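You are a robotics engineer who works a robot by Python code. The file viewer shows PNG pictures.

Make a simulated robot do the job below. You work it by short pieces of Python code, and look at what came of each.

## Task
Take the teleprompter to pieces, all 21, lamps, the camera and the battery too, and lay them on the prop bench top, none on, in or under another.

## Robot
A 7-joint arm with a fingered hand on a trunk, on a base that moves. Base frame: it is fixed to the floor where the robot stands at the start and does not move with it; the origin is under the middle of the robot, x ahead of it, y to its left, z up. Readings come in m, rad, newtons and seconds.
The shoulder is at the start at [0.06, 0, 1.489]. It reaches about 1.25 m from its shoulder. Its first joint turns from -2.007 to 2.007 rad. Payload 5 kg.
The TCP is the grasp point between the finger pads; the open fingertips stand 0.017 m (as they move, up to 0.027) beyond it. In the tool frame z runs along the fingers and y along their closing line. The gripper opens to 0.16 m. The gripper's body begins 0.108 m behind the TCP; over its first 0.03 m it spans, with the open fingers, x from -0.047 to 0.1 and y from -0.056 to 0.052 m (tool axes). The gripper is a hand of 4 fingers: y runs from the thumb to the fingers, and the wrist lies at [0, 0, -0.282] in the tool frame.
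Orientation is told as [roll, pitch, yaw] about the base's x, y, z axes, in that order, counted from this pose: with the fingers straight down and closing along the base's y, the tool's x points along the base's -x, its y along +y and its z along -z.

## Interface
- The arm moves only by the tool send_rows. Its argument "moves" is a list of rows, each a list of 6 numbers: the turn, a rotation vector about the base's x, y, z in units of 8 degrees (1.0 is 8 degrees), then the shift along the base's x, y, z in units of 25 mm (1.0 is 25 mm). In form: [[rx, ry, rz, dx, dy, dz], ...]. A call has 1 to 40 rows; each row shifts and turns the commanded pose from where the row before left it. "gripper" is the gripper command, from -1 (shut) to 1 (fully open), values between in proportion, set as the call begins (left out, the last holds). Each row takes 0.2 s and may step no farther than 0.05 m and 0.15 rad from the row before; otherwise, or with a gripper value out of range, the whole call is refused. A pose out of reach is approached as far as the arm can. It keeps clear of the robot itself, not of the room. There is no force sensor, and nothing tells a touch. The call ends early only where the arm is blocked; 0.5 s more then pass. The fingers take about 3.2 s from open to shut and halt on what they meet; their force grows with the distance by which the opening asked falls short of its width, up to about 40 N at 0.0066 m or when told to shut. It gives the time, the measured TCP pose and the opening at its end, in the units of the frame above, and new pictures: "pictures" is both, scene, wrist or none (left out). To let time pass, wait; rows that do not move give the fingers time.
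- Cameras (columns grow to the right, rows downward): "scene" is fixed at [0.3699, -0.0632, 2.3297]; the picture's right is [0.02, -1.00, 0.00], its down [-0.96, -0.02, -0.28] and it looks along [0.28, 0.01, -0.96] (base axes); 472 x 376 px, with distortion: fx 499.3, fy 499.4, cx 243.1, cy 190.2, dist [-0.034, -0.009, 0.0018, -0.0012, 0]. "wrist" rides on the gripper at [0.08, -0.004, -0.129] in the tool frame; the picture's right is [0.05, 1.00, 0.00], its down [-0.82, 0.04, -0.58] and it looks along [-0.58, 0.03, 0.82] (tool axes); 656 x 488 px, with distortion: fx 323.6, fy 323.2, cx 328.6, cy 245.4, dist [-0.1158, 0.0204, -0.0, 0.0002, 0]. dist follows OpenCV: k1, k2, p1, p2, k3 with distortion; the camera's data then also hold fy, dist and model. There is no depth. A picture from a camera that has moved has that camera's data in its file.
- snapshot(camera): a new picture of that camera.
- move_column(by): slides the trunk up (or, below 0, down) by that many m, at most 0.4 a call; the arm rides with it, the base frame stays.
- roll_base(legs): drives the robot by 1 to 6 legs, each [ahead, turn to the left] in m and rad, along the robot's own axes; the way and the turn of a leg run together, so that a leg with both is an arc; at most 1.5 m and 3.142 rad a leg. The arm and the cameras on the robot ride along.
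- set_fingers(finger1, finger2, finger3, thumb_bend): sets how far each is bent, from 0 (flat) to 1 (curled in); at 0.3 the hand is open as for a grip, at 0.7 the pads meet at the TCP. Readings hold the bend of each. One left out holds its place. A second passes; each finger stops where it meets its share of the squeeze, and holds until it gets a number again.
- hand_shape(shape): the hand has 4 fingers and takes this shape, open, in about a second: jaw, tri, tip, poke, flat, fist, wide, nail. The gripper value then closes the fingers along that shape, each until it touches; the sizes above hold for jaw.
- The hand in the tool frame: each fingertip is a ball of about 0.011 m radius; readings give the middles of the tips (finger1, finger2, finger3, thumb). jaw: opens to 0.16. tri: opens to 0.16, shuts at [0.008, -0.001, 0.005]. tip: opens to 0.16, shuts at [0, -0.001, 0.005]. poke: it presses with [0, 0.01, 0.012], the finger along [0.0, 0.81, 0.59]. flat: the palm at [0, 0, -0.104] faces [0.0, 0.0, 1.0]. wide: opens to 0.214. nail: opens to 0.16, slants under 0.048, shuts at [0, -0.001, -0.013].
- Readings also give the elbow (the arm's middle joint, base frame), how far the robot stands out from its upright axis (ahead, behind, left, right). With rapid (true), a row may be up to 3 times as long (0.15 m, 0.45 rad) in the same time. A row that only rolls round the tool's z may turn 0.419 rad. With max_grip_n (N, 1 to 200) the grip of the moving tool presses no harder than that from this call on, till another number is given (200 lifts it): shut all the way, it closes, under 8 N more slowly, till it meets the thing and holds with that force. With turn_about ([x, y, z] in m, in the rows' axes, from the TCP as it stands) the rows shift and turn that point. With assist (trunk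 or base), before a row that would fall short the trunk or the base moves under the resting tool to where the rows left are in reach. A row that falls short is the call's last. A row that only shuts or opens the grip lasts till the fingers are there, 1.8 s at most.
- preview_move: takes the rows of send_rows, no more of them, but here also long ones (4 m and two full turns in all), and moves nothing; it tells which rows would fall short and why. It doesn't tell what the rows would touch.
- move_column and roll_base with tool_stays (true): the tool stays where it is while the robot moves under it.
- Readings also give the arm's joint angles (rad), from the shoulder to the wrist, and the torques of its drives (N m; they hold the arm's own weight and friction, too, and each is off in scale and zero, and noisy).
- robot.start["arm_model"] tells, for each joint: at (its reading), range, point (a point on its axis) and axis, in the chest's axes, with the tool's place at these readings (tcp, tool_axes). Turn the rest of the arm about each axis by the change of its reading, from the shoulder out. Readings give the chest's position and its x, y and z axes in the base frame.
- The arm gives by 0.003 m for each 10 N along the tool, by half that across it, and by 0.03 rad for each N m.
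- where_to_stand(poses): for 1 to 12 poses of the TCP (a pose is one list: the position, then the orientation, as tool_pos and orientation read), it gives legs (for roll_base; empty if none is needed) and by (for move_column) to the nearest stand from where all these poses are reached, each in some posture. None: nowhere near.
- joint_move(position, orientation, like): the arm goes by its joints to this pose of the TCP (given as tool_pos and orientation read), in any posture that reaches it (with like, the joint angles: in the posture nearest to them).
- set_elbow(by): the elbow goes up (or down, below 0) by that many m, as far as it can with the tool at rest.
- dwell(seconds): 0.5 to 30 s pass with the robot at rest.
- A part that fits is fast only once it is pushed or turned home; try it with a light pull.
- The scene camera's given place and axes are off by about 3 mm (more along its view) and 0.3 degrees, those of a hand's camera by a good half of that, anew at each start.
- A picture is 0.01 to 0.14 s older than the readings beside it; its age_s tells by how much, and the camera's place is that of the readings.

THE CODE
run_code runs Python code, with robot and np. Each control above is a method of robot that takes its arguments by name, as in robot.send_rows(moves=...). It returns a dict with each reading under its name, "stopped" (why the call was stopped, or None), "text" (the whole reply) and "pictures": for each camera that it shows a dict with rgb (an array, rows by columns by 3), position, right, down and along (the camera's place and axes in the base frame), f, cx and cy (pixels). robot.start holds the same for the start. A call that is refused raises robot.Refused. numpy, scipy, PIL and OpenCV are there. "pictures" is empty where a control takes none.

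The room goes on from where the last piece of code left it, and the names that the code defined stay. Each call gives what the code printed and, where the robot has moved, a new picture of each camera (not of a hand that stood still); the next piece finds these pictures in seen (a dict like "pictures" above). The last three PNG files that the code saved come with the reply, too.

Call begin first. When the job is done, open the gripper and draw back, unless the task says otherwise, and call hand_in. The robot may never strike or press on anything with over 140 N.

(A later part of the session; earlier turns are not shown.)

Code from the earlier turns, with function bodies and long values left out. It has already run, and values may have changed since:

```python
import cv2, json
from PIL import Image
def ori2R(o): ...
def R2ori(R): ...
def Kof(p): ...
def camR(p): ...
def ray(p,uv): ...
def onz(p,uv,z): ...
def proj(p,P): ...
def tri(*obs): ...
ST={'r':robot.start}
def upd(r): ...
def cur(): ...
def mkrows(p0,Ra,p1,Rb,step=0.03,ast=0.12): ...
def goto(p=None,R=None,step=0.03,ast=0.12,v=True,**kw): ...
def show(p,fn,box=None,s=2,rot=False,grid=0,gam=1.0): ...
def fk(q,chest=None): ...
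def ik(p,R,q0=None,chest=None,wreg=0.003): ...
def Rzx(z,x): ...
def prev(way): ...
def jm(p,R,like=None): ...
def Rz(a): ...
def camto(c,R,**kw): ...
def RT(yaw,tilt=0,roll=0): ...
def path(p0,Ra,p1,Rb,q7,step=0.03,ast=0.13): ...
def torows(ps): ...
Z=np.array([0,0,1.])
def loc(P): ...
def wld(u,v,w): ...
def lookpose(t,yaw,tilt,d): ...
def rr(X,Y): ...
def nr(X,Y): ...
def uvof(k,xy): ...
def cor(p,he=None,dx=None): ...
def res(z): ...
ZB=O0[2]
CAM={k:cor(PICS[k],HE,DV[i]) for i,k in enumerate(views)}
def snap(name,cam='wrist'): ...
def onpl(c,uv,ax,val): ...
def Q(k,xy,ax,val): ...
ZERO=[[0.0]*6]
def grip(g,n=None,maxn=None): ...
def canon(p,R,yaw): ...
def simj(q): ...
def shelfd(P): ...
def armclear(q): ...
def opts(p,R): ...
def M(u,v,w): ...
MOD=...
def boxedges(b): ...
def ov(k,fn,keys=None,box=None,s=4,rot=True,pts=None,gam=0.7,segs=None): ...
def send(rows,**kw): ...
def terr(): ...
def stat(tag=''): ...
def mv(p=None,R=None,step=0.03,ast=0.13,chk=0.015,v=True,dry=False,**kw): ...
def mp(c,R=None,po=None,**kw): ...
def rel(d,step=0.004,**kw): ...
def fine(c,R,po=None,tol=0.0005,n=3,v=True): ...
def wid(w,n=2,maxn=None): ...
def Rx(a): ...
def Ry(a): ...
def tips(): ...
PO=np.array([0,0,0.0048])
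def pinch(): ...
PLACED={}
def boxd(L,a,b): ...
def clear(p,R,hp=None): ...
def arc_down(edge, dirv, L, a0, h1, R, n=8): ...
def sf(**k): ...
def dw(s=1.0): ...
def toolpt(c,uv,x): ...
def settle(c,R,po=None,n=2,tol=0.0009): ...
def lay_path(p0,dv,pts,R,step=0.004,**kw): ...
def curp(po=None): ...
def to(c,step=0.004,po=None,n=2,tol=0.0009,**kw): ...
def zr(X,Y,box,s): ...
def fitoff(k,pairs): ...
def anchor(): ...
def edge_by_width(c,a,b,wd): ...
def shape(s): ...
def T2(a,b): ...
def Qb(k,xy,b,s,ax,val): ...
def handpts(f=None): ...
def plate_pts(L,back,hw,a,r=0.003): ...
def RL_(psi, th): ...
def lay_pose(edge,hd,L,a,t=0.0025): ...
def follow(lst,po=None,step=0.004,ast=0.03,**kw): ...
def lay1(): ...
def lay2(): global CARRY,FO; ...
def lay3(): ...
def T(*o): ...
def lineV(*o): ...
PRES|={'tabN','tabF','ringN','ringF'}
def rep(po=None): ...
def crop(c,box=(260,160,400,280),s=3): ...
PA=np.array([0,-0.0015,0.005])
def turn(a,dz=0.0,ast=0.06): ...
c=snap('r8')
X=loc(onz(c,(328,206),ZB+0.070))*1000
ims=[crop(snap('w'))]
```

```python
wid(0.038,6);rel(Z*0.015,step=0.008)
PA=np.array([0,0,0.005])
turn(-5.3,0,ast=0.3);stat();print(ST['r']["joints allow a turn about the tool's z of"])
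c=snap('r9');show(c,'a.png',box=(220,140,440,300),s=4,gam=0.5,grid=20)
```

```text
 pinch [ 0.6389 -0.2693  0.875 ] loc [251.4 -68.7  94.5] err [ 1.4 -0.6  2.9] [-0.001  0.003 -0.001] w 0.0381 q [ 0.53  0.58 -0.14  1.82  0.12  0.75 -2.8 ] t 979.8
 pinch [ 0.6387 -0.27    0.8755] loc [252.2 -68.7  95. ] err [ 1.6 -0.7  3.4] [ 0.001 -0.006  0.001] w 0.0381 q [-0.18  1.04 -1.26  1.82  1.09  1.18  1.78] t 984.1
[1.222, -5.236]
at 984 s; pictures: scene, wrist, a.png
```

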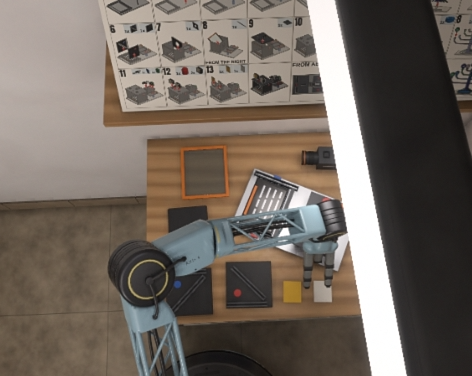

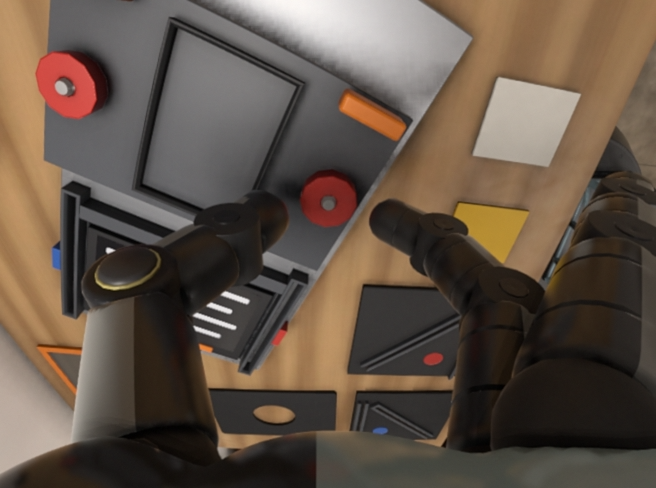

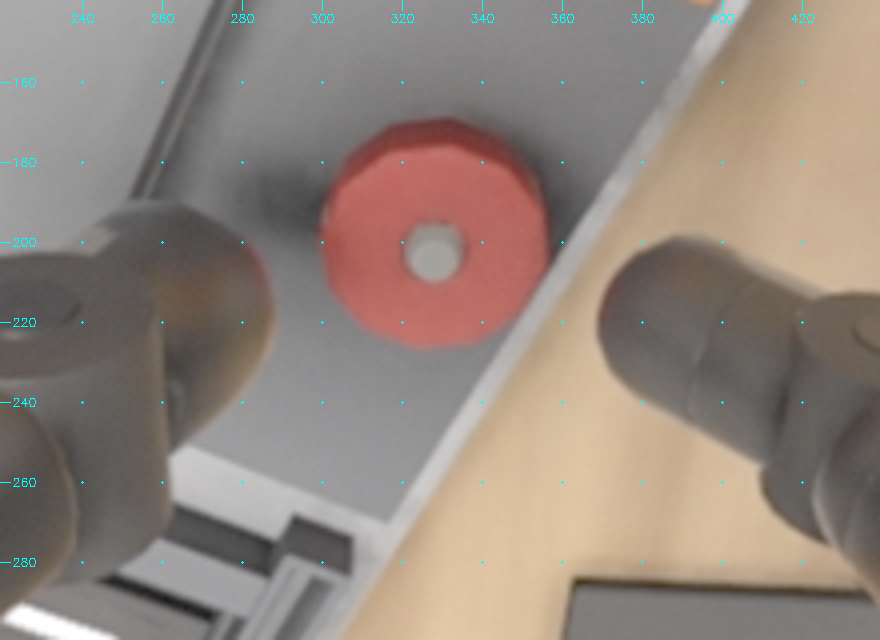

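```python
print(ST['r']['elbow'])
X=loc(onz(c,(328.5,201.5),ZB+0.0715))*1000;print(X, loc(onz(c,(328.3,203),ZB+0.0745))*1000)
to(M(X[0],X[1],75),po=PA,step=0.004);rep()
grip(-1,8,8);rep()
ims=[crop(snap('w'))]
for i in range(5):
    turn(1.04,0.0006,ast=0.13);rep();ims.append(crop(snap('w')))
print(ST['r']['joint angles'])
Image.fromarray(np.vstack([np.hstack(ims[:3]),np.hstack(ims[3:])])).save('a.png')
```

```text
[0.4883, 0.1415, 1.3159]
[248.5126 -68.5684  71.5   ] [249.0503 -68.1623  74.5   ]
to pinch [ 0.6369 -0.2664  0.8563] loc [249.4 -71.6  75.8] err [ 1.9 -2.9  3.9] [ 0.003 -0.003 -0.   ] w 0.0367 q [-0.18  1.05 -1.23  1.83  1.11  1.15  1.77] t 986.9
p [248.6 -70.4  75.5] cmdz 71.6 w 36.7 [[0.4, 29.8, 4.8], [0.1, -29.8, 4.1]] [  1.  -35.3 -23.3 -14.    1.3  -0.3  -0.6]
p [246.7 -68.5  74.6] cmdz 71.6 w 24.9 [[-0.1, 23.7, 5.8], [0.0, -23.9, 4.0]] [  3.2 -36.2 -25.6 -10.   -0.2  -0.3  -0.3]
p [249.7 -69.8  75.1] cmdz 72.2 w 25.6 [[0.8, 23.5, 5.4], [0.0, -23.9, 4.0]] [  1.6 -38.1 -25.9 -17.6   1.2  -1.4  -0.3]
p [250.7 -69.   74.4] cmdz 72.8 w 25.7 [[0.8, 23.5, 5.4], [0.4, -23.4, 3.4]] [ -0.4 -34.4 -15.2 -17.6   1.3  -0.1  -0.6]
p [250.2 -68.   75.7] cmdz 73.4 w 24.3 [[0.5, 21.8, 6.6], [0.2, -25.8, 4.4]] [ -1.4 -35.8 -12.1 -17.6   0.8   0.8  -0.4]
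p [250.8 -68.2  76.9] cmdz 74.0 w 23.6 [[0.6, 20.8, 5.5], [0.2, -25.8, 4.4]] [ -0.8 -36.9  -9.4 -16.8   1.1   0.5  -0.4]
p [250.6 -68.9  76.8] cmdz 74.6 w 23.9 [[0.6, 20.8, 5.5], [0.2, -25.8, 4.4]] [  1.1 -37.8  -5.5 -18.7   1.1   0.7  -0.3]
[0.506, 0.607, -0.164, 1.82, 0.129, 0.728, -2.712]
at 1000 s; pictures: scene, wrist, a.png
```

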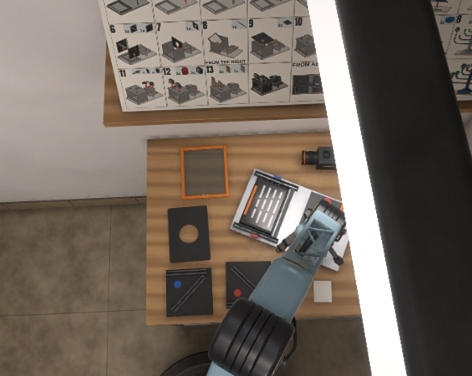

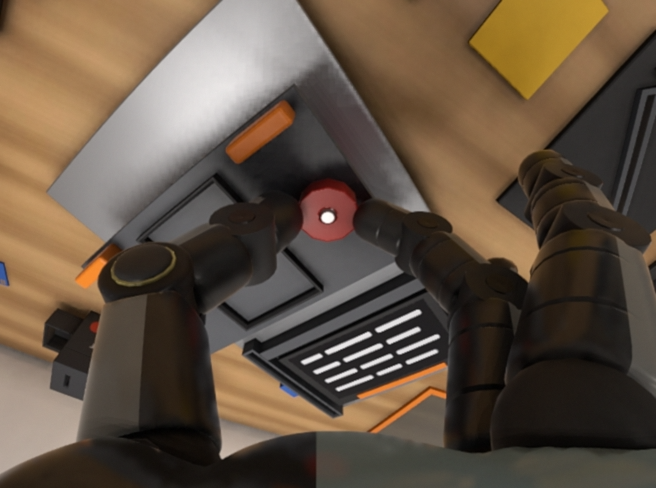

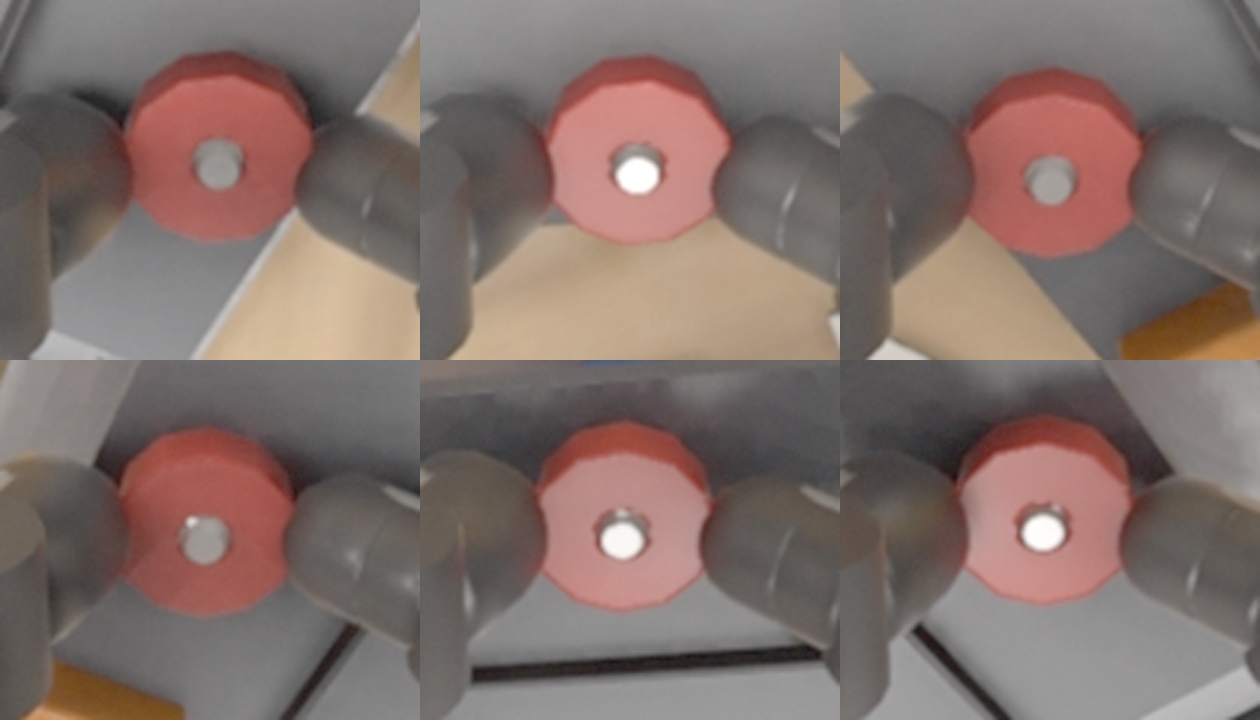

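```python
def ringc(c,wtop):
    # centroid of the near red blob -> nut axis
    im=c['rgb'].astype(int);m=((im[...,0]>1.45*im[...,1]+8)&(im[...,0]>1.45*im[...,2]+8)&(im[...,1]<1.35*im[...,2]+12)).astype(np.uint8)
    m[:140]=0;m[260:]=0;m[:,:285]=0;m[:,372:]=0
    cn=max(cv2.findContours(m,cv2.RETR_EXTERNAL,cv2.CHAIN_APPROX_NONE)[0],key=cv2.contourArea);h=cv2.convexHull(cn);mo=cv2.moments(h)
    uv=(mo['m10']/mo['m00'],mo['m01']/mo['m00']);x,y,w_,h_=cv2.boundingRect(h)
    return loc(onz(c,uv,ZB+(wtop-5)/1000))*1000,uv,w_
def stroke(wtop,wp,A=5.3,rise=0.0017,F=8,back=None):
    wid(0.038,5);rel(Z*(0.093-loc(curp(PA))[2]+max(0,wp-78)/1000),step=0.008,v=False)
    turn(-(A if back is None else back),0,ast=0.3)
    c=snap('w');X,uv,d=ringc(c,wtop);print('nut',np.round(X,1),np.round(uv,1),d);i0=crop(c)
    assert np.hypot(X[0]-NUT[0],X[1]-NUT[1])<5
    to(M(X[0],X[1],wp+6),po=PA,step=0.006,n=3);to(M(X[0],X[1],wp),po=PA,step=0.004,n=2)
    grip(-1,7,F);rep();i1=crop(snap('w'));assert ST['r']['gripper_width']>0.02
    turn(A,rise,ast=0.14);rep();i2=crop(snap('w'))
    return np.hstack([i0,i1,i2])
NUT=(249.5,-68.5)
a=stroke(72.5,75.5,back=5.2);b=stroke(74.2,76.5)
Image.fromarray(np.vstack([a,b])).save('a.png')
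```

```text
nut [249.1 -69.7  67.5] [332.9 193.2] 61
to pinch [ 0.6374 -0.2663  0.8624] loc [249.1 -71.1  81.9] err [ 1.6 -2.2  3.9] [-0.    -0.004  0.005] w 0.0388 q [-0.18  1.05 -1.25  1.83  1.1   1.16  1.76] t 1008.8
to pinch [ 0.6367 -0.2668  0.8556] loc [249.9 -71.6  75.1] err [ 2.2 -1.9  4.7] [ 0.001 -0.004  0.007] w 0.0391 q [-0.18  1.06 -1.24  1.83  1.11  1.15  1.76] t 1009.9
p [249.4 -68.1  74.1] cmdz 70.8 w 28.0 [[-0.9, 23.3, 6.1], [-0.1, -24.9, 4.0]] [  5.6 -36.3 -27.2  -8.5  -0.2  -0.2  -0.5]
p [249.9 -69.6  75.1] cmdz 72.5 w 25.8 [[0.8, 21.4, 5.0], [-0.1, -24.9, 4.0]] [ -0.8 -36.9  -3.  -16.6   1.    0.   -0.4]
nut [250.7 -68.1  69.2] [331.  193.4] 60
to pinch [ 0.6394 -0.2694  0.8629] loc [251.3 -68.2  82.4] err [ 2.3 -1.4  1.6] [-0.003 -0.003  0.001] w 0.0391 q [-0.17  1.05 -1.24  1.82  1.1   1.17  1.77] t 1029.7
to pinch [ 0.6393 -0.2703  0.86  ] loc [252.2 -68.   79.5] err [3.9 1.5 7.3] [ 0.016 -0.002 -0.   ] w 0.0385 q [-0.18  1.05 -1.25  1.83  1.12  1.15  1.75] t 1031.6
p [249.3 -69.8  73.5] cmdz 72.2 w 25.0 [[-0.1, 21.3, 5.9], [-0.4, -26.8, 3.8]] [  4.4 -35.4 -24.2  -7.8  -0.3   0.1  -0.4]
p [249.2 -69.8  73.8] cmdz 73.9 w 24.4 [[0.1, 20.0, 6.3], [-0.4, -26.8, 3.8]] [  1.4 -34.   -5.6 -13.6   0.5   0.8  -0.5]
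at 1042 s; pictures: scene, wrist, a.png
```

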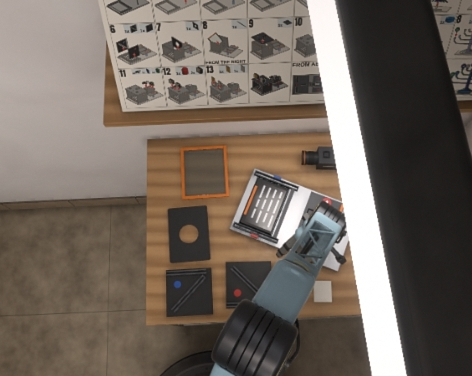

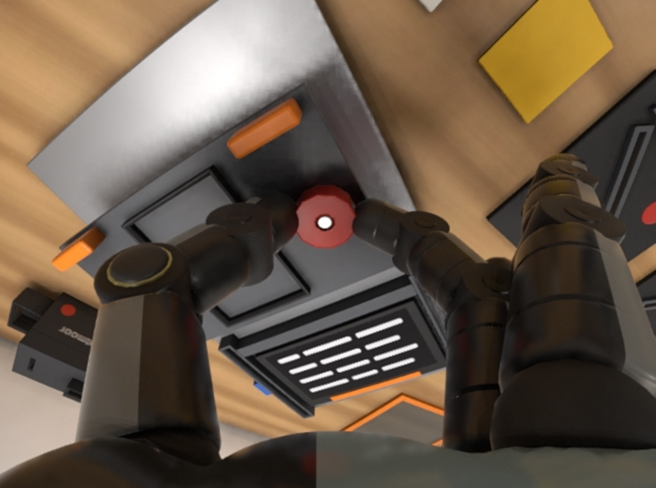

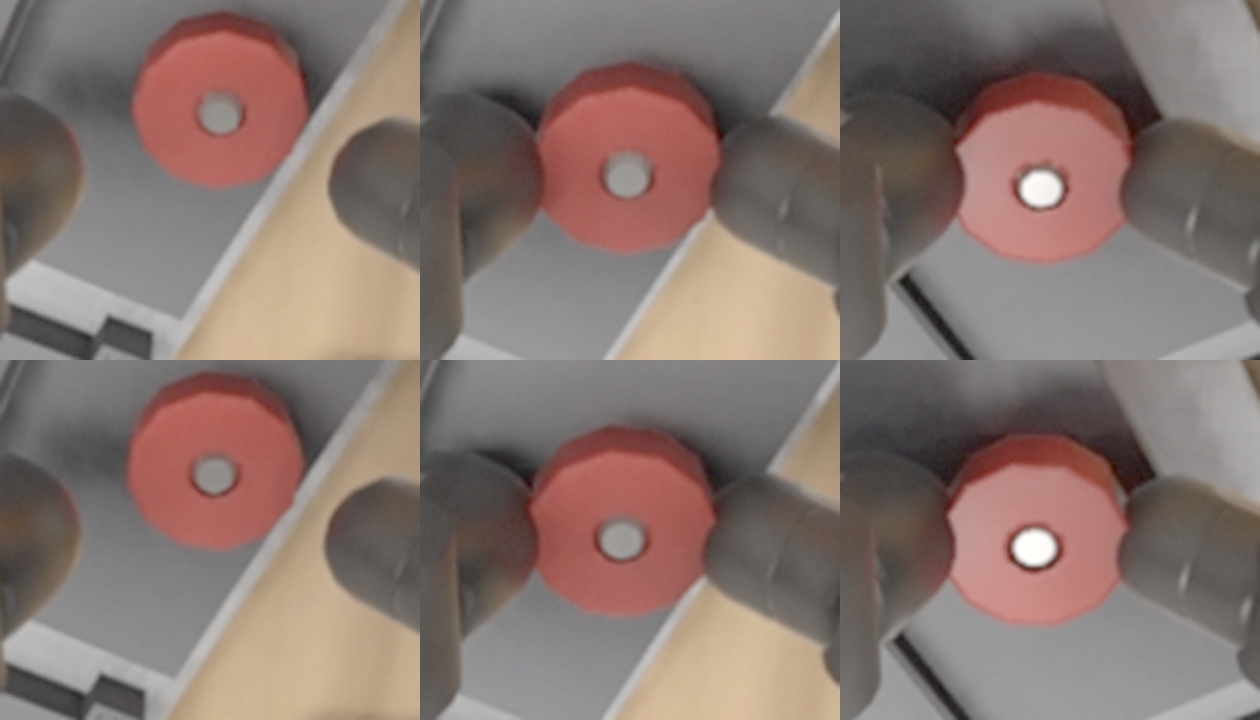

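```python
def stroke(wtop,wp,A=4.8,rise=0.002,F=8,back=None):
    wid(0.038,5);rel(Z*(0.093-loc(curp(PA))[2]+max(0,wp-78)/1000),step=0.008,v=False)
    turn(-(A if back is None else back),0,ast=0.3)
    c=snap('w');X,uv,d=ringc(c,wtop);print('nut',np.round(X,1),np.round(uv,1),d);i0=crop(c)
    assert np.hypot(X[0]-NUT[0],X[1]-NUT[1])<5
    to(M(X[0],X[1],wp+5),po=PA,step=0.006,n=2);rel(-Z*0.005,step=0.003,v=False);rep()
    grip(-1,7,F);rep();i1=crop(snap('w'));assert ST['r']['gripper_width']>0.02
    turn(A,rise,ast=0.14);rep();i2=crop(snap('w'))
    return np.hstack([i0,i1,i2])
o=[stroke(74.8+1.2*i,76+0.8*i) for i in range(3)]
Image.fromarray(np.vstack(o)).save('a.png')
```

```text
nut [249.8 -68.7  69.8] [329.6 197.8] 60
to pinch [ 0.6388 -0.2674  0.8619] loc [249.7 -69.5  81.4] err [ 1.7 -0.   1. ] [ 0.004 -0.007  0.001] w 0.0391 q [-0.15  0.99 -1.18  1.83  1.04  1.1   1.3 ] t 1050.6
p [250.7 -68.   75.2] cmdz 75.2 w 39.1 [[0.0, 29.6, 6.2], [-0.2, -31.3, 3.1]] [  3.9 -35.4 -23.  -12.8   0.    0.1  -0.5]
p [250.6 -68.1  75.3] cmdz 75.2 w 24.9 [[-0.5, 22.7, 6.2], [-0.1, -23.4, 3.6]] [  4.6 -36.  -24.4 -12.9   0.2   0.1  -0.4]
p [249.9 -68.5  78.4] cmdz 77.2 w 23.4 [[0.1, 21.9, 5.8], [-0.2, -24.8, 5.5]] [  0.1 -38.3  -3.7 -16.    1.1   1.1  -0.6]
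nut [249.4 -68.9  71. ] [328.8 198.7] 60
to pinch [ 0.6392 -0.267   0.8616] loc [249.1 -69.2  81.1] err [ 2.4 -0.9  1.1] [ 0.004 -0.002  0.004] w 0.0389 q [-0.15  0.98 -1.18  1.83  1.04  1.1   1.3 ] t 1069.2
p [248.7 -70.2  77. ] cmdz 75.8 w 38.9 [[0.1, 29.0, 6.7], [-0.1, -32.0, 4.5]] [  4.9 -35.7 -22.7 -11.4  -0.    0.1  -0.3]
p [248.7 -70.2  77. ] cmdz 75.8 w 23.8 [[0.3, 23.3, 5.7], [0.3, -22.7, 4.8]] [  2.9 -36.1 -25.2 -12.2   0.1   0.4  -0.4]
p [248.9 -68.1  81.9] cmdz 77.8 w 23.1 [[0.1, 21.9, 5.9], [-0.2, -23.8, 4.6]] [  0.7 -36.   -5.6 -13.9   0.6   1.3  -0.5]
nut [250.2 -69.9  72.2] [332.3 198.5] 60
to pinch [ 0.6379 -0.2679  0.8628] loc [250.4 -70.1  82.3] err [ 0.3 -1.   4.1] [ 0.002 -0.001  0.007] w 0.038 q [-0.15  0.99 -1.18  1.83  1.04  1.1   1.29] t 1088.6
p [250.5 -70.5  77.7] cmdz 73.4 w 38.0 [[0.1, 29.4, 6.0], [0.8, -31.2, 4.0]] [  5.4 -35.7 -24.3 -11.8   0.1  -0.   -0.7]
p [250.6 -70.5  77.9] cmdz 73.4 w 24.0 [[-0.3, 21.7, 6.5], [0.0, -24.3, 4.7]] [  2.1 -35.9 -24.4 -10.6  -0.    0.2  -0.3]
p [251.1 -69.2  80.5] cmdz 75.4 w 23.7 [[1.0, 21.0, 6.1], [0.2, -25.3, 4.2]] [  3.4 -37.6  -8.  -16.5   0.2   0.3  -0.5]
at 1099 s; pictures: scene, wrist, a.png
```

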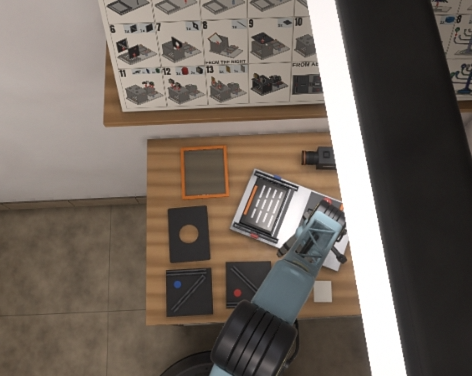

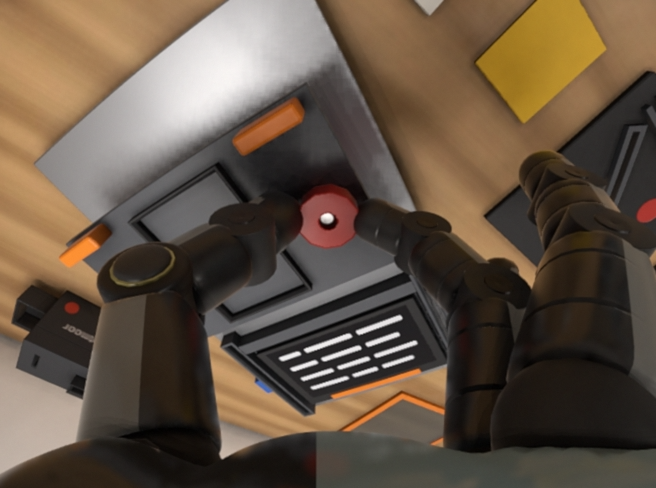

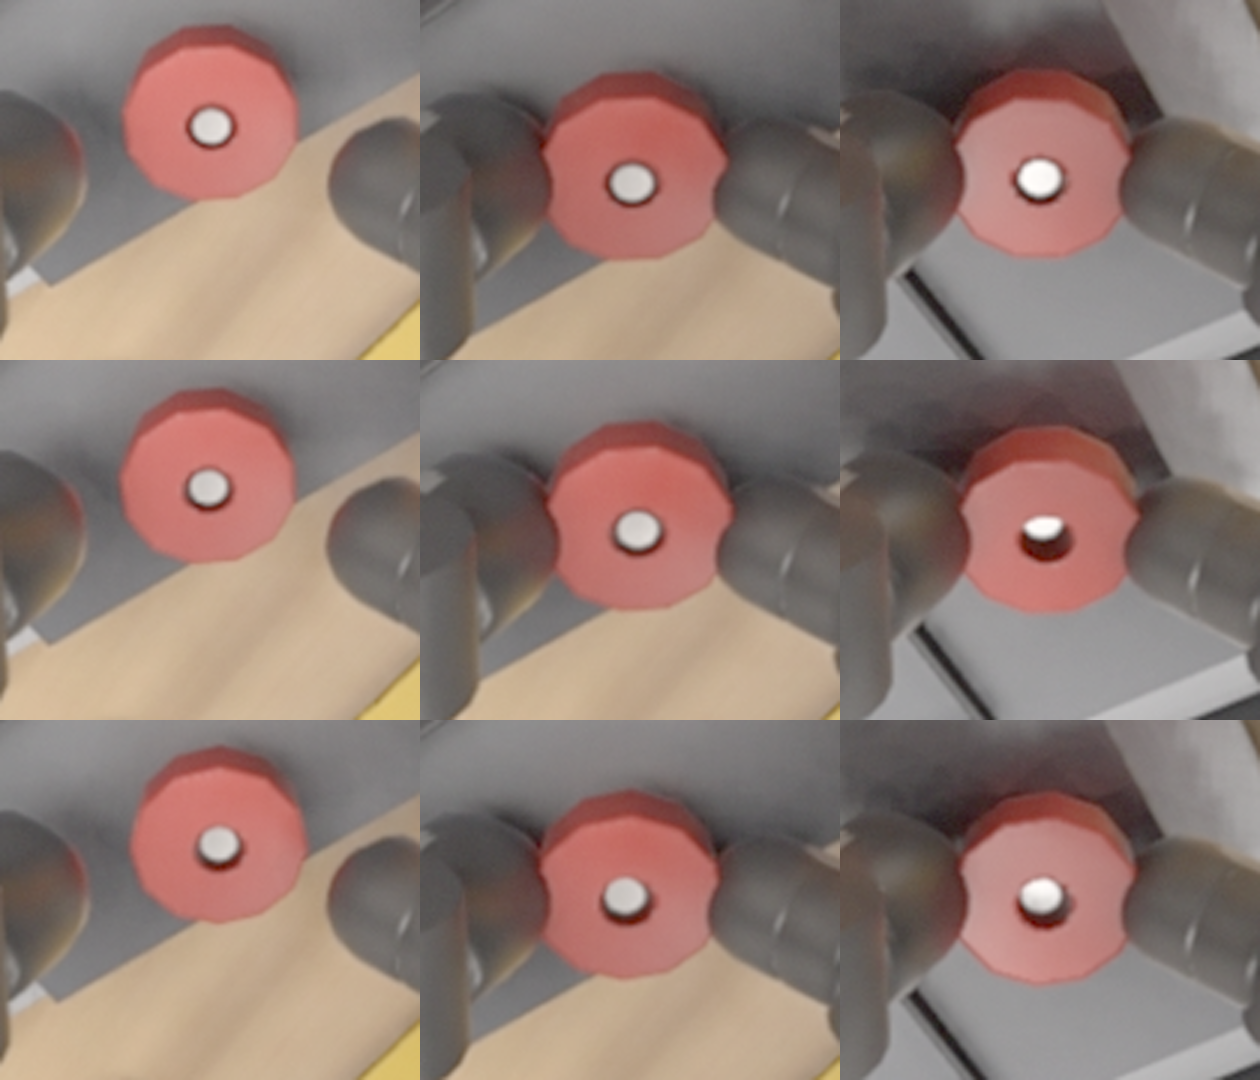

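```python
ims=[]
for i in range(3):
    rel(Z*0.004,step=0.002,v=False);rep();ims.append(crop(snap('w')))
Image.fromarray(np.hstack(ims)).save('a.png')
```

```text
p [251.3 -69.3  83.7] cmdz 79.4 w 23.7 [[1.0, 21.0, 6.1], [0.2, -25.3, 4.2]] [  4.2 -36.6  -8.  -16.5  -0.    0.6  -0.2]
p [251.8 -69.9  86.6] cmdz 83.4 w 23.7 [[1.0, 21.0, 6.1], [0.2, -25.3, 4.2]] [  2.6 -35.   -9.5 -16.4  -0.2   1.   -0.3]
p [250.7 -70.6  92.2] cmdz 87.4 w 23.5 [[1.0, 21.0, 6.1], [0.2, -25.3, 4.2]] [  3.2 -36.1  -9.3 -16.7   0.1   0.4  -0.5]
at 1102 s; pictures: scene, wrist, a.png
```

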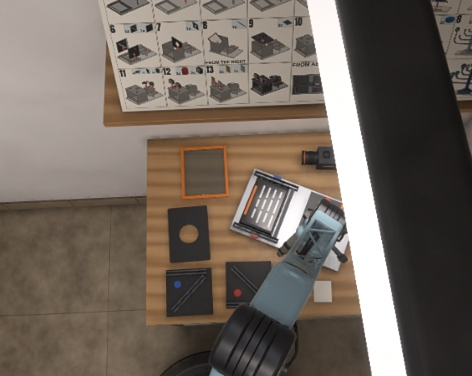

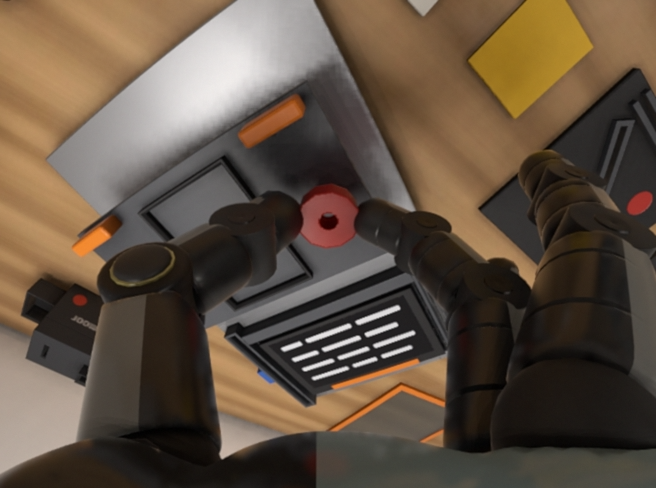

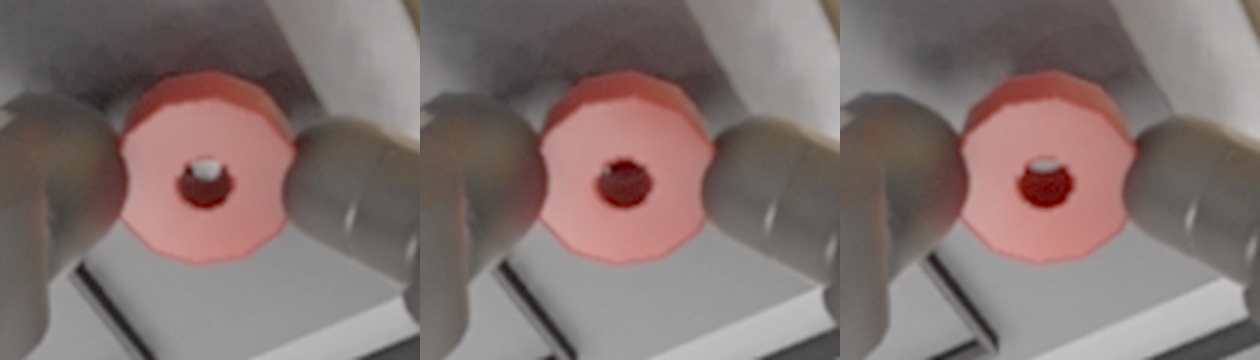

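```python
rel(Z*0.035,step=0.01);anchor()
MOD['pinN']=(246,255,-73,-64,12,76);MOD['pinF']=(246,255,64,73,12,76);PRES|={'pinN','pinF'}
mp((0.78,-0.2,0.915),RT(0,0),step=0.02,ast=0.1)
T1=np.array([0.952,-0.165,ZB+0.0155]);R=RT(0,0)
print(clear(T1-R@PO,R));opts(T1-R@PO,R)
mp(T1+Z*0.09,R,dry=True)
```

```text
pinch [ 0.6394 -0.2697  0.9059] loc [251.6 -68.1 125.4] err [1.3 0.7 3.3] [-0.002 -0.005  0.001] w 0.0235 q [ 0.51  0.54 -0.16  1.8   0.11  0.81 -2.8 ] t 1103.1
 pinch [ 0.7788 -0.2004  0.9181] loc [137.6  37.8 137.6] err [-0.1 -0.7  3.4] [-0.007  0.002  0.002] w 0.0235 q [ 0.28  0.72 -0.3   1.48  0.23  0.99 -2.06] t 1105.2
{'tp': np.float64(0.029683826353011422), 'placed': np.float64(0.0035108433734939576), 'shelf': np.float64(0.24319999999999992), 'wall': np.float64(0.005900000000000072), 'rwall': np.float64(0.528), 'bench': np.float64(0.003100000000000004)}
  q [ 0.32  1.17 -0.14  0.83  0.14  1.15 -1.85] e 0.0002 shelf 0.164 elb [ 0.529  -0.0488  1.2312]
{'tp': 0.071, 'placed': 0.048, 'shelf': 0.129, 'wall': 0.006, 'rwall': 0.484, 'bench': 0.093} 8.62170542494921e-15
every row is in reach
at 1105 s; pictures: scene, wrist
```

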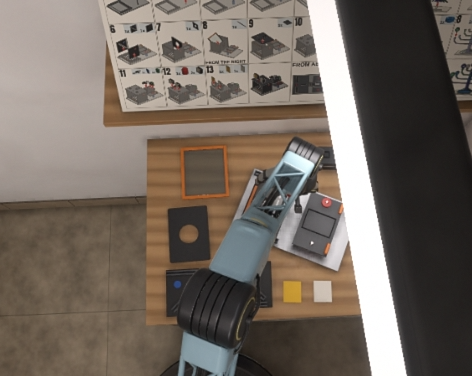

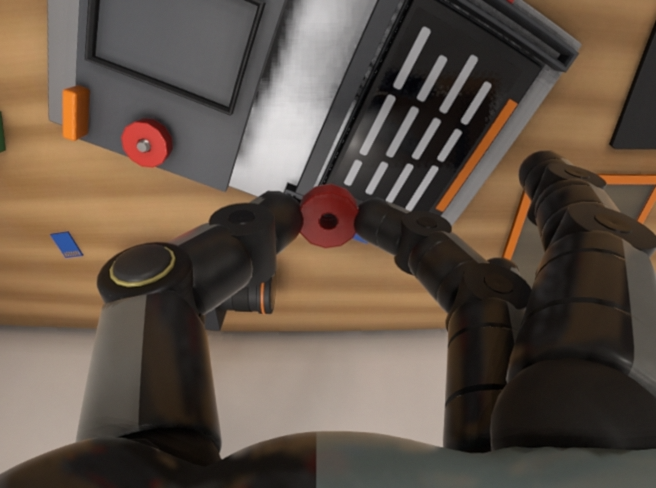

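```python
T1=np.array([0.936,-0.150,ZB+0.0150]);R=RT(0,0.0)
print(clear(T1-R@PO,R))
mp(T1+Z*0.09,R,step=0.02)
to(T1+Z*0.012,step=0.012);snap('w');show(CAM['w'],'a.png',s=1,gam=0.7)
to(T1+Z*0.002,step=0.003,n=1);rep()
rel(-Z*0.002,v=False);rep()
```

```text
{'tp': np.float64(0.03307014032921176), 'placed': np.float64(0.01851084337349397), 'shelf': np.float64(0.24369999999999986), 'wall': np.float64(0.020999999999999852), 'rwall': np.float64(0.5429999999999999), 'bench': np.float64(0.002600000000000059)}
 pinch [ 0.9324 -0.151   0.886 ] loc [ 37.1 164.  105.5] err [ 1.3 -2.7  0.8] [-0.007  0.002  0.004] w 0.0235 q [ 0.25  1.03 -0.27  0.92  0.25  1.22 -1.9 ] t 1107.5
to pinch [ 0.9349 -0.1507  0.8068] loc [ 35.9 166.3  26.3] err [ 1.6 -1.8  0.8] [-0.006  0.002  0.004] w 0.0235 q [ 0.26  1.11 -0.24  0.94  0.24  1.12 -1.9 ] t 1109.8
to pinch [ 0.9369 -0.1507  0.7977] loc [ 35.2 168.1  17.2] err [-0.1  0.6  0.7] [-0.006  0.002  0.004] w 0.0235 q [ 0.25  1.13 -0.26  0.94  0.27  1.11 -1.91] t 1111.4
p [ 34.3 168.4  17.5] cmdz 16.8 w 23.5 [[1.0, 21.0, 6.1], [0.2, -25.3, 4.2]] [  2.5 -52.3 -10.3 -21.8   0.2   0.4  -0.6]
p [ 34.3 166.7  16. ] cmdz 14.8 w 23.5 [[1.0, 21.0, 6.1], [0.2, -25.3, 4.2]] [  3.4 -50.1 -12.8 -20.6   0.3   0.5  -0.4]
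at 1112 s; pictures: scene, wrist, a.png
```

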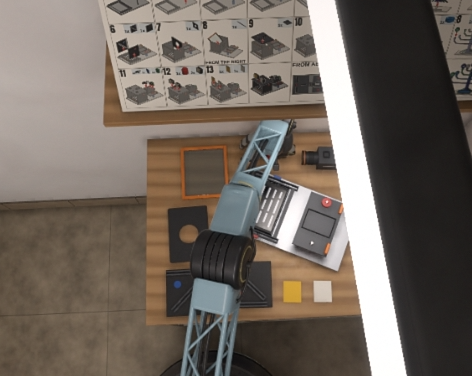

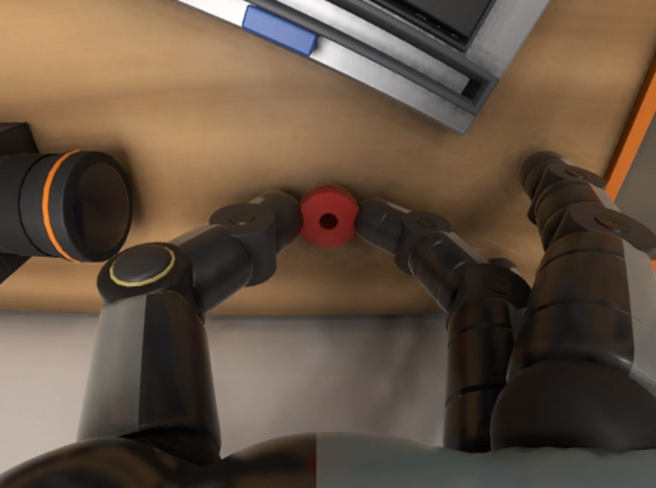

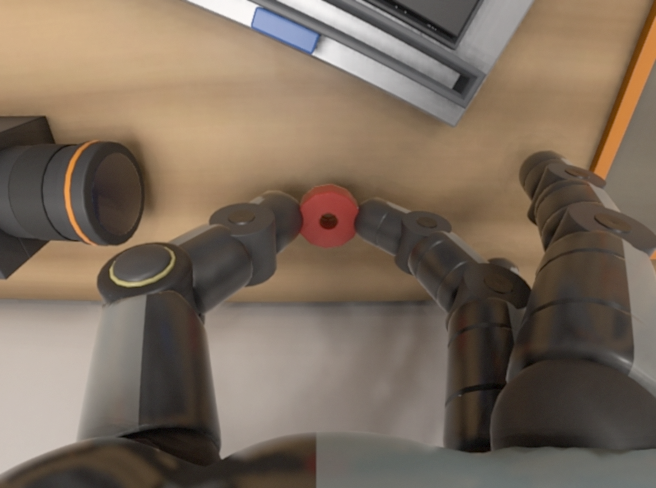

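```python
rel(-Z*0.0008,v=False);wid(0.038,6);rel(Z*0.02,step=0.006);snap('w');show(CAM['w'],'a.png',s=1,gam=0.7)
rel(Z*0.08,step=0.02);anchor();PLACED['nutN']=(0.92,0.952,-0.166,-0.134,0.01)
mp(M(250.3,68.5,125),RT(0.62,0),step=0.02,ast=0.1)
PRES.discard('ringF')
to(M(250.3,68.5,94),po=PA,step=0.01);print(ST['r']["joints allow a turn about the tool's z of"])
c=snap('w');print(ringc(c,69.7))
```

```text
pinch [ 0.9358 -0.1499  0.8151] loc [ 34.8 166.8  34.6] err [ 1.  -1.1  0.6] [-0.006  0.002  0.004] w 0.0386 q [ 0.25  1.11 -0.26  0.94  0.26  1.13 -1.91] t 1116.0
 pinch [ 0.937  -0.1488  0.8948] loc [ 33.3 167.6 114.3] err [-0.5 -0.4  0.3] [-0.006  0.002  0.004] w 0.0386 q [ 0.25  1.03 -0.26  0.9   0.24  1.23 -1.89] t 1117.3
 pinch [ 0.7629 -0.3156  0.9056] loc [250.9  63.7 125.1] err [ 1.2 -4.6  0.1] [0.001 0.002 0.004] w 0.0386 q [ 0.53  0.77 -0.14  1.39  0.12  1.   -2.74] t 1120.2
to pinch [ 0.7681 -0.3175  0.8741] loc [250.8  69.2  93.6] err [ 1.6 -0.7 -0.5] [0.001 0.002 0.002] w 0.0386 q [ 0.52  0.8  -0.16  1.39  0.14  0.96 -2.75] t 1122.5
[6.283, 0.0]
(array([246.9021,  69.0899,  64.7   ]), (328.9891084588795, 193.2123524424444), 57)
at 1123 s; pictures: scene, wrist, a.png
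```

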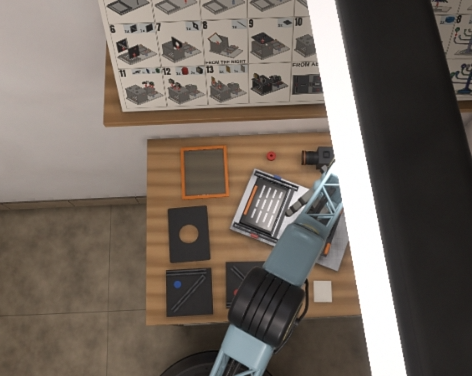

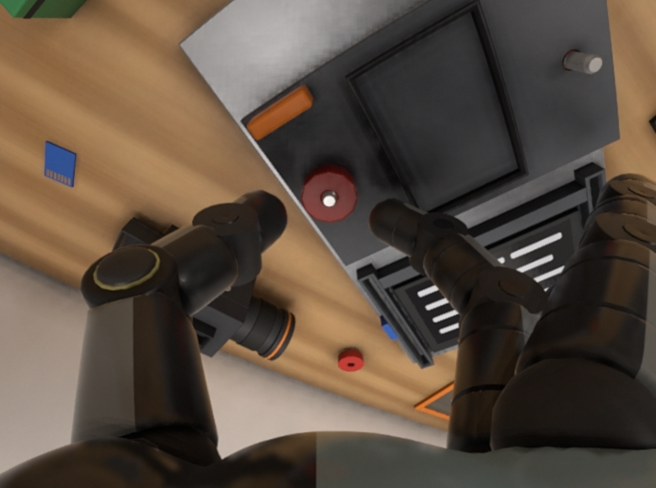

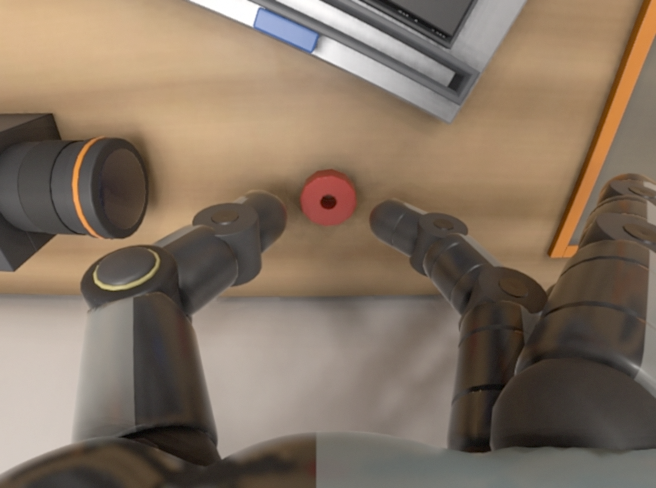

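```python
NUT=(249,69)
a=stroke(69.7,74,rise=0.0012)
Image.fromarray(a).save('a.png')
```

```text
nut [249.4  66.   64.7] [332.2 195.9] 58
to pinch [ 0.7646 -0.3159  0.858 ] loc [250.5  65.4  77.5] err [ 1.7 -1.4 -0.6] [ 0.002 -0.003  0.002] w 0.0386 q [ 0.03  1.12 -1.09  1.4   1.01  1.23  1.54] t 1129.8
p [248.9  66.7  74.5] cmdz 73.4 w 38.6 [[0.2, 29.5, 6.2], [-0.4, -31.8, 4.0]] [  2.8 -42.1 -25.1 -11.3   0.1  -0.2  -0. ]
p [249.   66.3  74.1] cmdz 73.4 w 25.6 [[0.2, 22.6, 5.6], [-0.4, -24.3, 3.6]] [  2.1 -42.9 -24.4 -13.7   0.4  -0.   -0.2]
p [250.5  66.7  73.8] cmdz 74.6 w 25.8 [[0.1, 21.3, 5.7], [0.3, -26.1, 5.3]] [  1.5 -43.3  -6.2 -15.7   0.6   1.2  -0.4]
at 1140 s; pictures: scene, wrist, a.png
```

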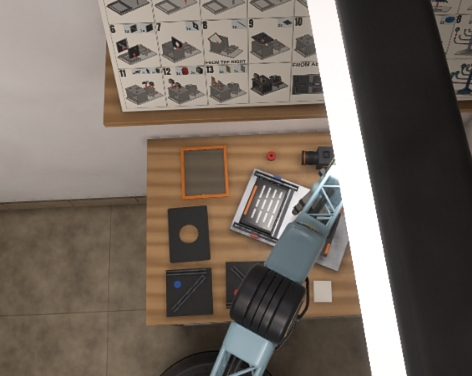

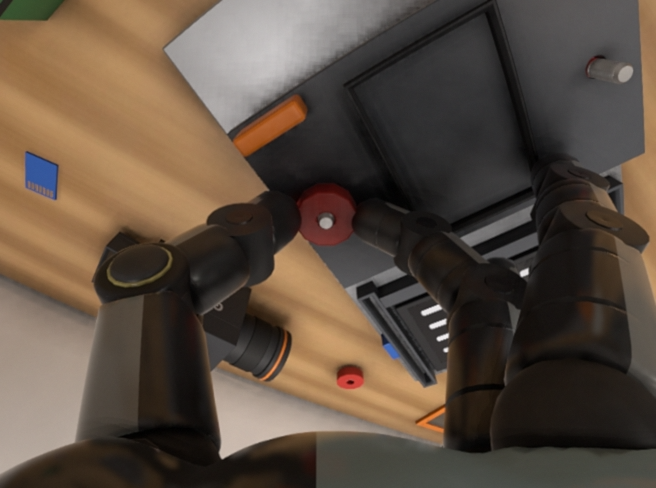

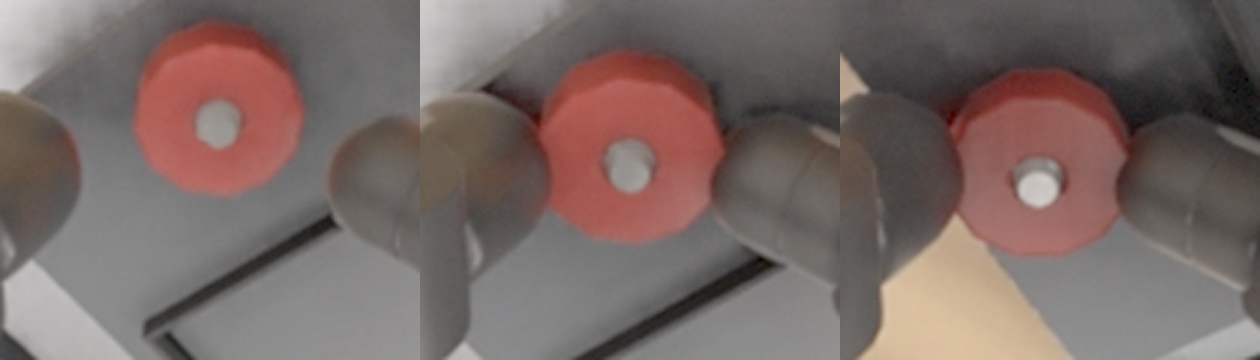

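```python
o=[stroke(71+1.2*i,74.3+0.5*i,rise=0.0014) for i in range(3)]
Image.fromarray(np.vstack(o)).save('a.png')
```

```text
nut [249.5  66.   66. ] [330.5 191. ] 58
to pinch [ 0.7652 -0.316   0.8603] loc [250.5  65.9  79.8] err [ 1.4 -0.7 -0.3] [ 0.004 -0.003  0.005] w 0.0392 q [ 0.02  1.12 -1.1   1.41  1.02  1.23  1.53] t 1148.2
p [250.7  65.3  73.2] cmdz 75.1 w 39.2 [[0.3, 30.3, 5.3], [-0.3, -32.3, 4.4]] [  4.4 -42.6 -23.5 -12.8  -0.    0.2  -0.2]
p [250.7  65.5  73.2] cmdz 75.1 w 23.6 [[0.1, 20.7, 5.9], [0.2, -25.3, 4.2]] [  2.5 -42.8 -24.2 -11.6  -0.1   0.1  -0.4]
p [249.7  65.9  75.3] cmdz 76.5 w 22.8 [[0.1, 20.1, 5.6], [0.0, -25.7, 3.6]] [  4.4 -40.4  -8.8 -16.   -0.1   1.3  -0.5]
nut [248.6  66.2  67.2] [329.1 192.5] 59
to pinch [ 0.7656 -0.3143  0.8598] loc [248.8  65.7  79.3] err [ 1.  -1.4 -1.7] [0.003 0.001 0.006] w 0.0367 q [ 0.03  1.11 -1.09  1.4   1.    1.23  1.54] t 1167.6
p [248.7  65.   76.1] cmdz 77.5 w 36.7 [[0.1, 30.0, 7.7], [-0.3, -32.8, 4.9]] [  3.2 -43.3 -25.2 -12.5   0.2   0.2   0. ]
p [248.9  65.9  74.6] cmdz 77.5 w 22.6 [[0.5, 22.0, 6.3], [0.9, -23.6, 4.4]] [  4.3 -44.  -23.3 -12.8   0.1   0.   -0.5]
p [249.9  66.8  76.4] cmdz 78.9 w 21.0 [[-0.7, 19.9, 5.3], [-0.1, -25.4, 4.8]] [ -1.2 -43.   -5.  -15.6   1.1   1.7  -0.4]
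nut [250.5  67.1  68.4] [332.6 194. ] 60
to pinch [ 0.7658 -0.3178  0.8606] loc [251.9  67.1  80.1] err [ 0.7 -1.  -4.6] [ 0.003 -0.004  0.007] w 0.038 q [ 0.03  1.11 -1.1   1.4   1.    1.23  1.54] t 1187.1
p [250.1  67.5  76.3] cmdz 80.3 w 38.0 [[0.2, 30.7, 6.4], [0.9, -32.1, 4.5]] [  3.8 -43.4 -23.6 -10.8  -0.1   0.1  -0.3]
p [251.4  66.9  76.1] cmdz 80.3 w 24.8 [[0.2, 21.7, 6.0], [0.3, -24.6, 3.6]] [  2.9 -44.8 -24.8 -13.5   0.2   0.   -0.2]
p [249.9  67.   77.9] cmdz 81.7 w 23.8 [[0.1, 21.7, 6.2], [-0.1, -25.4, 4.5]] [  5.5 -44.1 -10.  -15.7  -0.3   0.8  -0.5]
at 1198 s; pictures: scene, wrist, a.png
```

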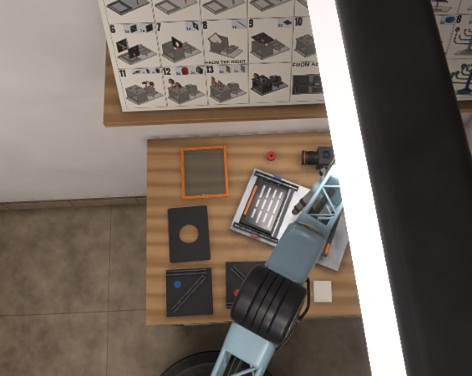

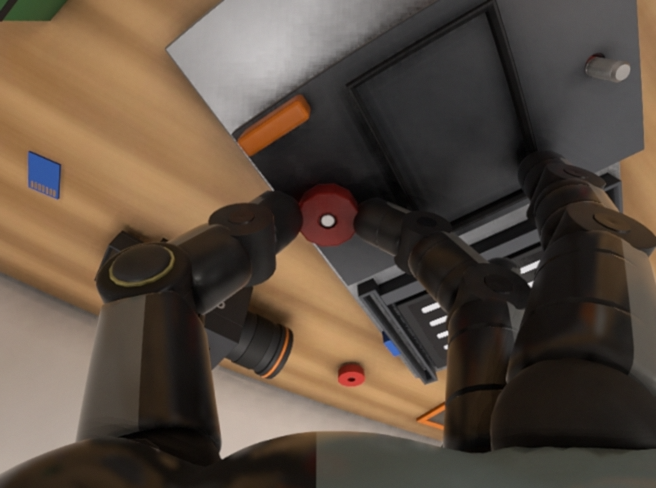

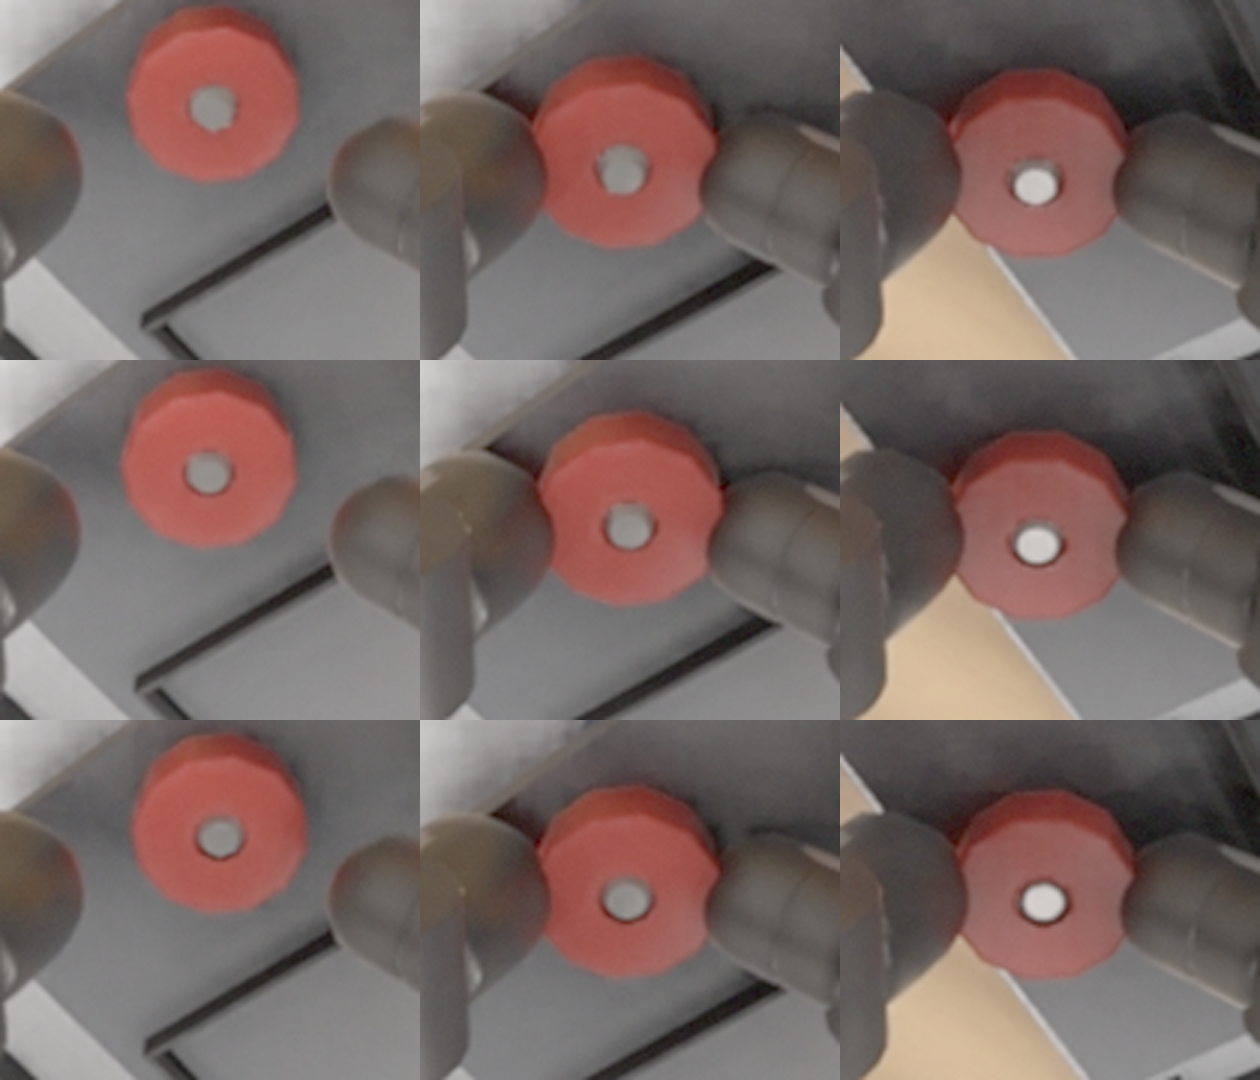

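```python
o=[stroke(74.8+1.2*i,76+0.6*i,rise=0.002) for i in range(2)]
ims=[]
for i in range(3):
    rel(Z*0.0013,step=0.002,v=False);rep();ims.append(crop(snap('w')))
Image.fromarray(np.vstack(o+[np.hstack(ims)])).save('a.png')
```

```text
nut [249.8  66.7  69.8] [326.8 198.6] 60
to pinch [ 0.7669 -0.3177  0.8621] loc [251.4  68.1  81.6] err [ 1.3  0.  -4. ] [-0.001 -0.001  0.01 ] w 0.0376 q [ 0.03  1.12 -1.11  1.39  1.02  1.24  1.53] t 1206.1
p [249.9  67.4  75.5] cmdz 80.9 w 37.6 [[0.6, 29.9, 6.4], [-0.2, -31.5, 3.9]] [  2.6 -43.7 -25.9 -12.4   0.    0.   -0.3]
p [250.1  67.4  75.2] cmdz 80.9 w 24.1 [[0.2, 21.7, 6.5], [0.1, -23.7, 4.0]] [  2.  -45.4 -25.7 -12.3   0.3   0.1  -0.4]
p [249.6  68.2  79. ] cmdz 82.9 w 22.5 [[-0.1, 21.0, 6.8], [0.0, -25.0, 4.3]] [  6.3 -47.4  -9.  -20.   -0.4   1.1  -0.4]
nut [250.   66.7  71. ] [327. 197.] 60
to pinch [ 0.7662 -0.3171  0.8619] loc [251.2  67.3  81.4] err [ 1.7 -1.9 -3.1] [ 0.002 -0.002  0.009] w 0.0377 q [ 0.03  1.12 -1.1   1.4   1.01  1.24  1.53] t 1225.7
p [252.4  67.3  75.4] cmdz 80.1 w 37.7 [[-0.4, 29.5, 7.4], [0.5, -32.4, 3.5]] [  2.5 -42.7 -23.4 -12.3  -0.1   0.3  -0.3]
p [252.1  67.2  75.5] cmdz 80.1 w 22.7 [[0.4, 22.5, 6.2], [0.5, -24.3, 4.1]] [  4.6 -44.3 -25.6 -12.4   0.2   0.3  -0.4]
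p [249.9  68.2  80. ] cmdz 82.1 w 21.3 [[0.1, 22.2, 7.3], [0.5, -24.3, 4.1]] [  3.5 -47.2  -9.3 -20.6   0.4   0.   -0.2]
p [250.2  68.3  81.5] cmdz 83.4 w 21.3 [[0.1, 22.2, 7.3], [0.5, -24.3, 4.1]] [  4.4 -44.4  -8.6 -21.2   0.3   0.   -0.3]
p [251.4  69.1  82.7] cmdz 84.7 w 21.3 [[0.1, 22.2, 7.3], [0.5, -24.3, 4.1]] [  4.3 -47.   -9.2 -18.9   0.1   0.   -0.3]
p [250.5  67.8  83.9] cmdz 86.0 w 21.3 [[0.1, 22.2, 7.3], [0.5, -24.3, 4.1]] [  3.2 -45.6  -8.3 -20.    0.2   0.3  -0.3]
at 1238 s; pictures: scene, wrist, a.png
```

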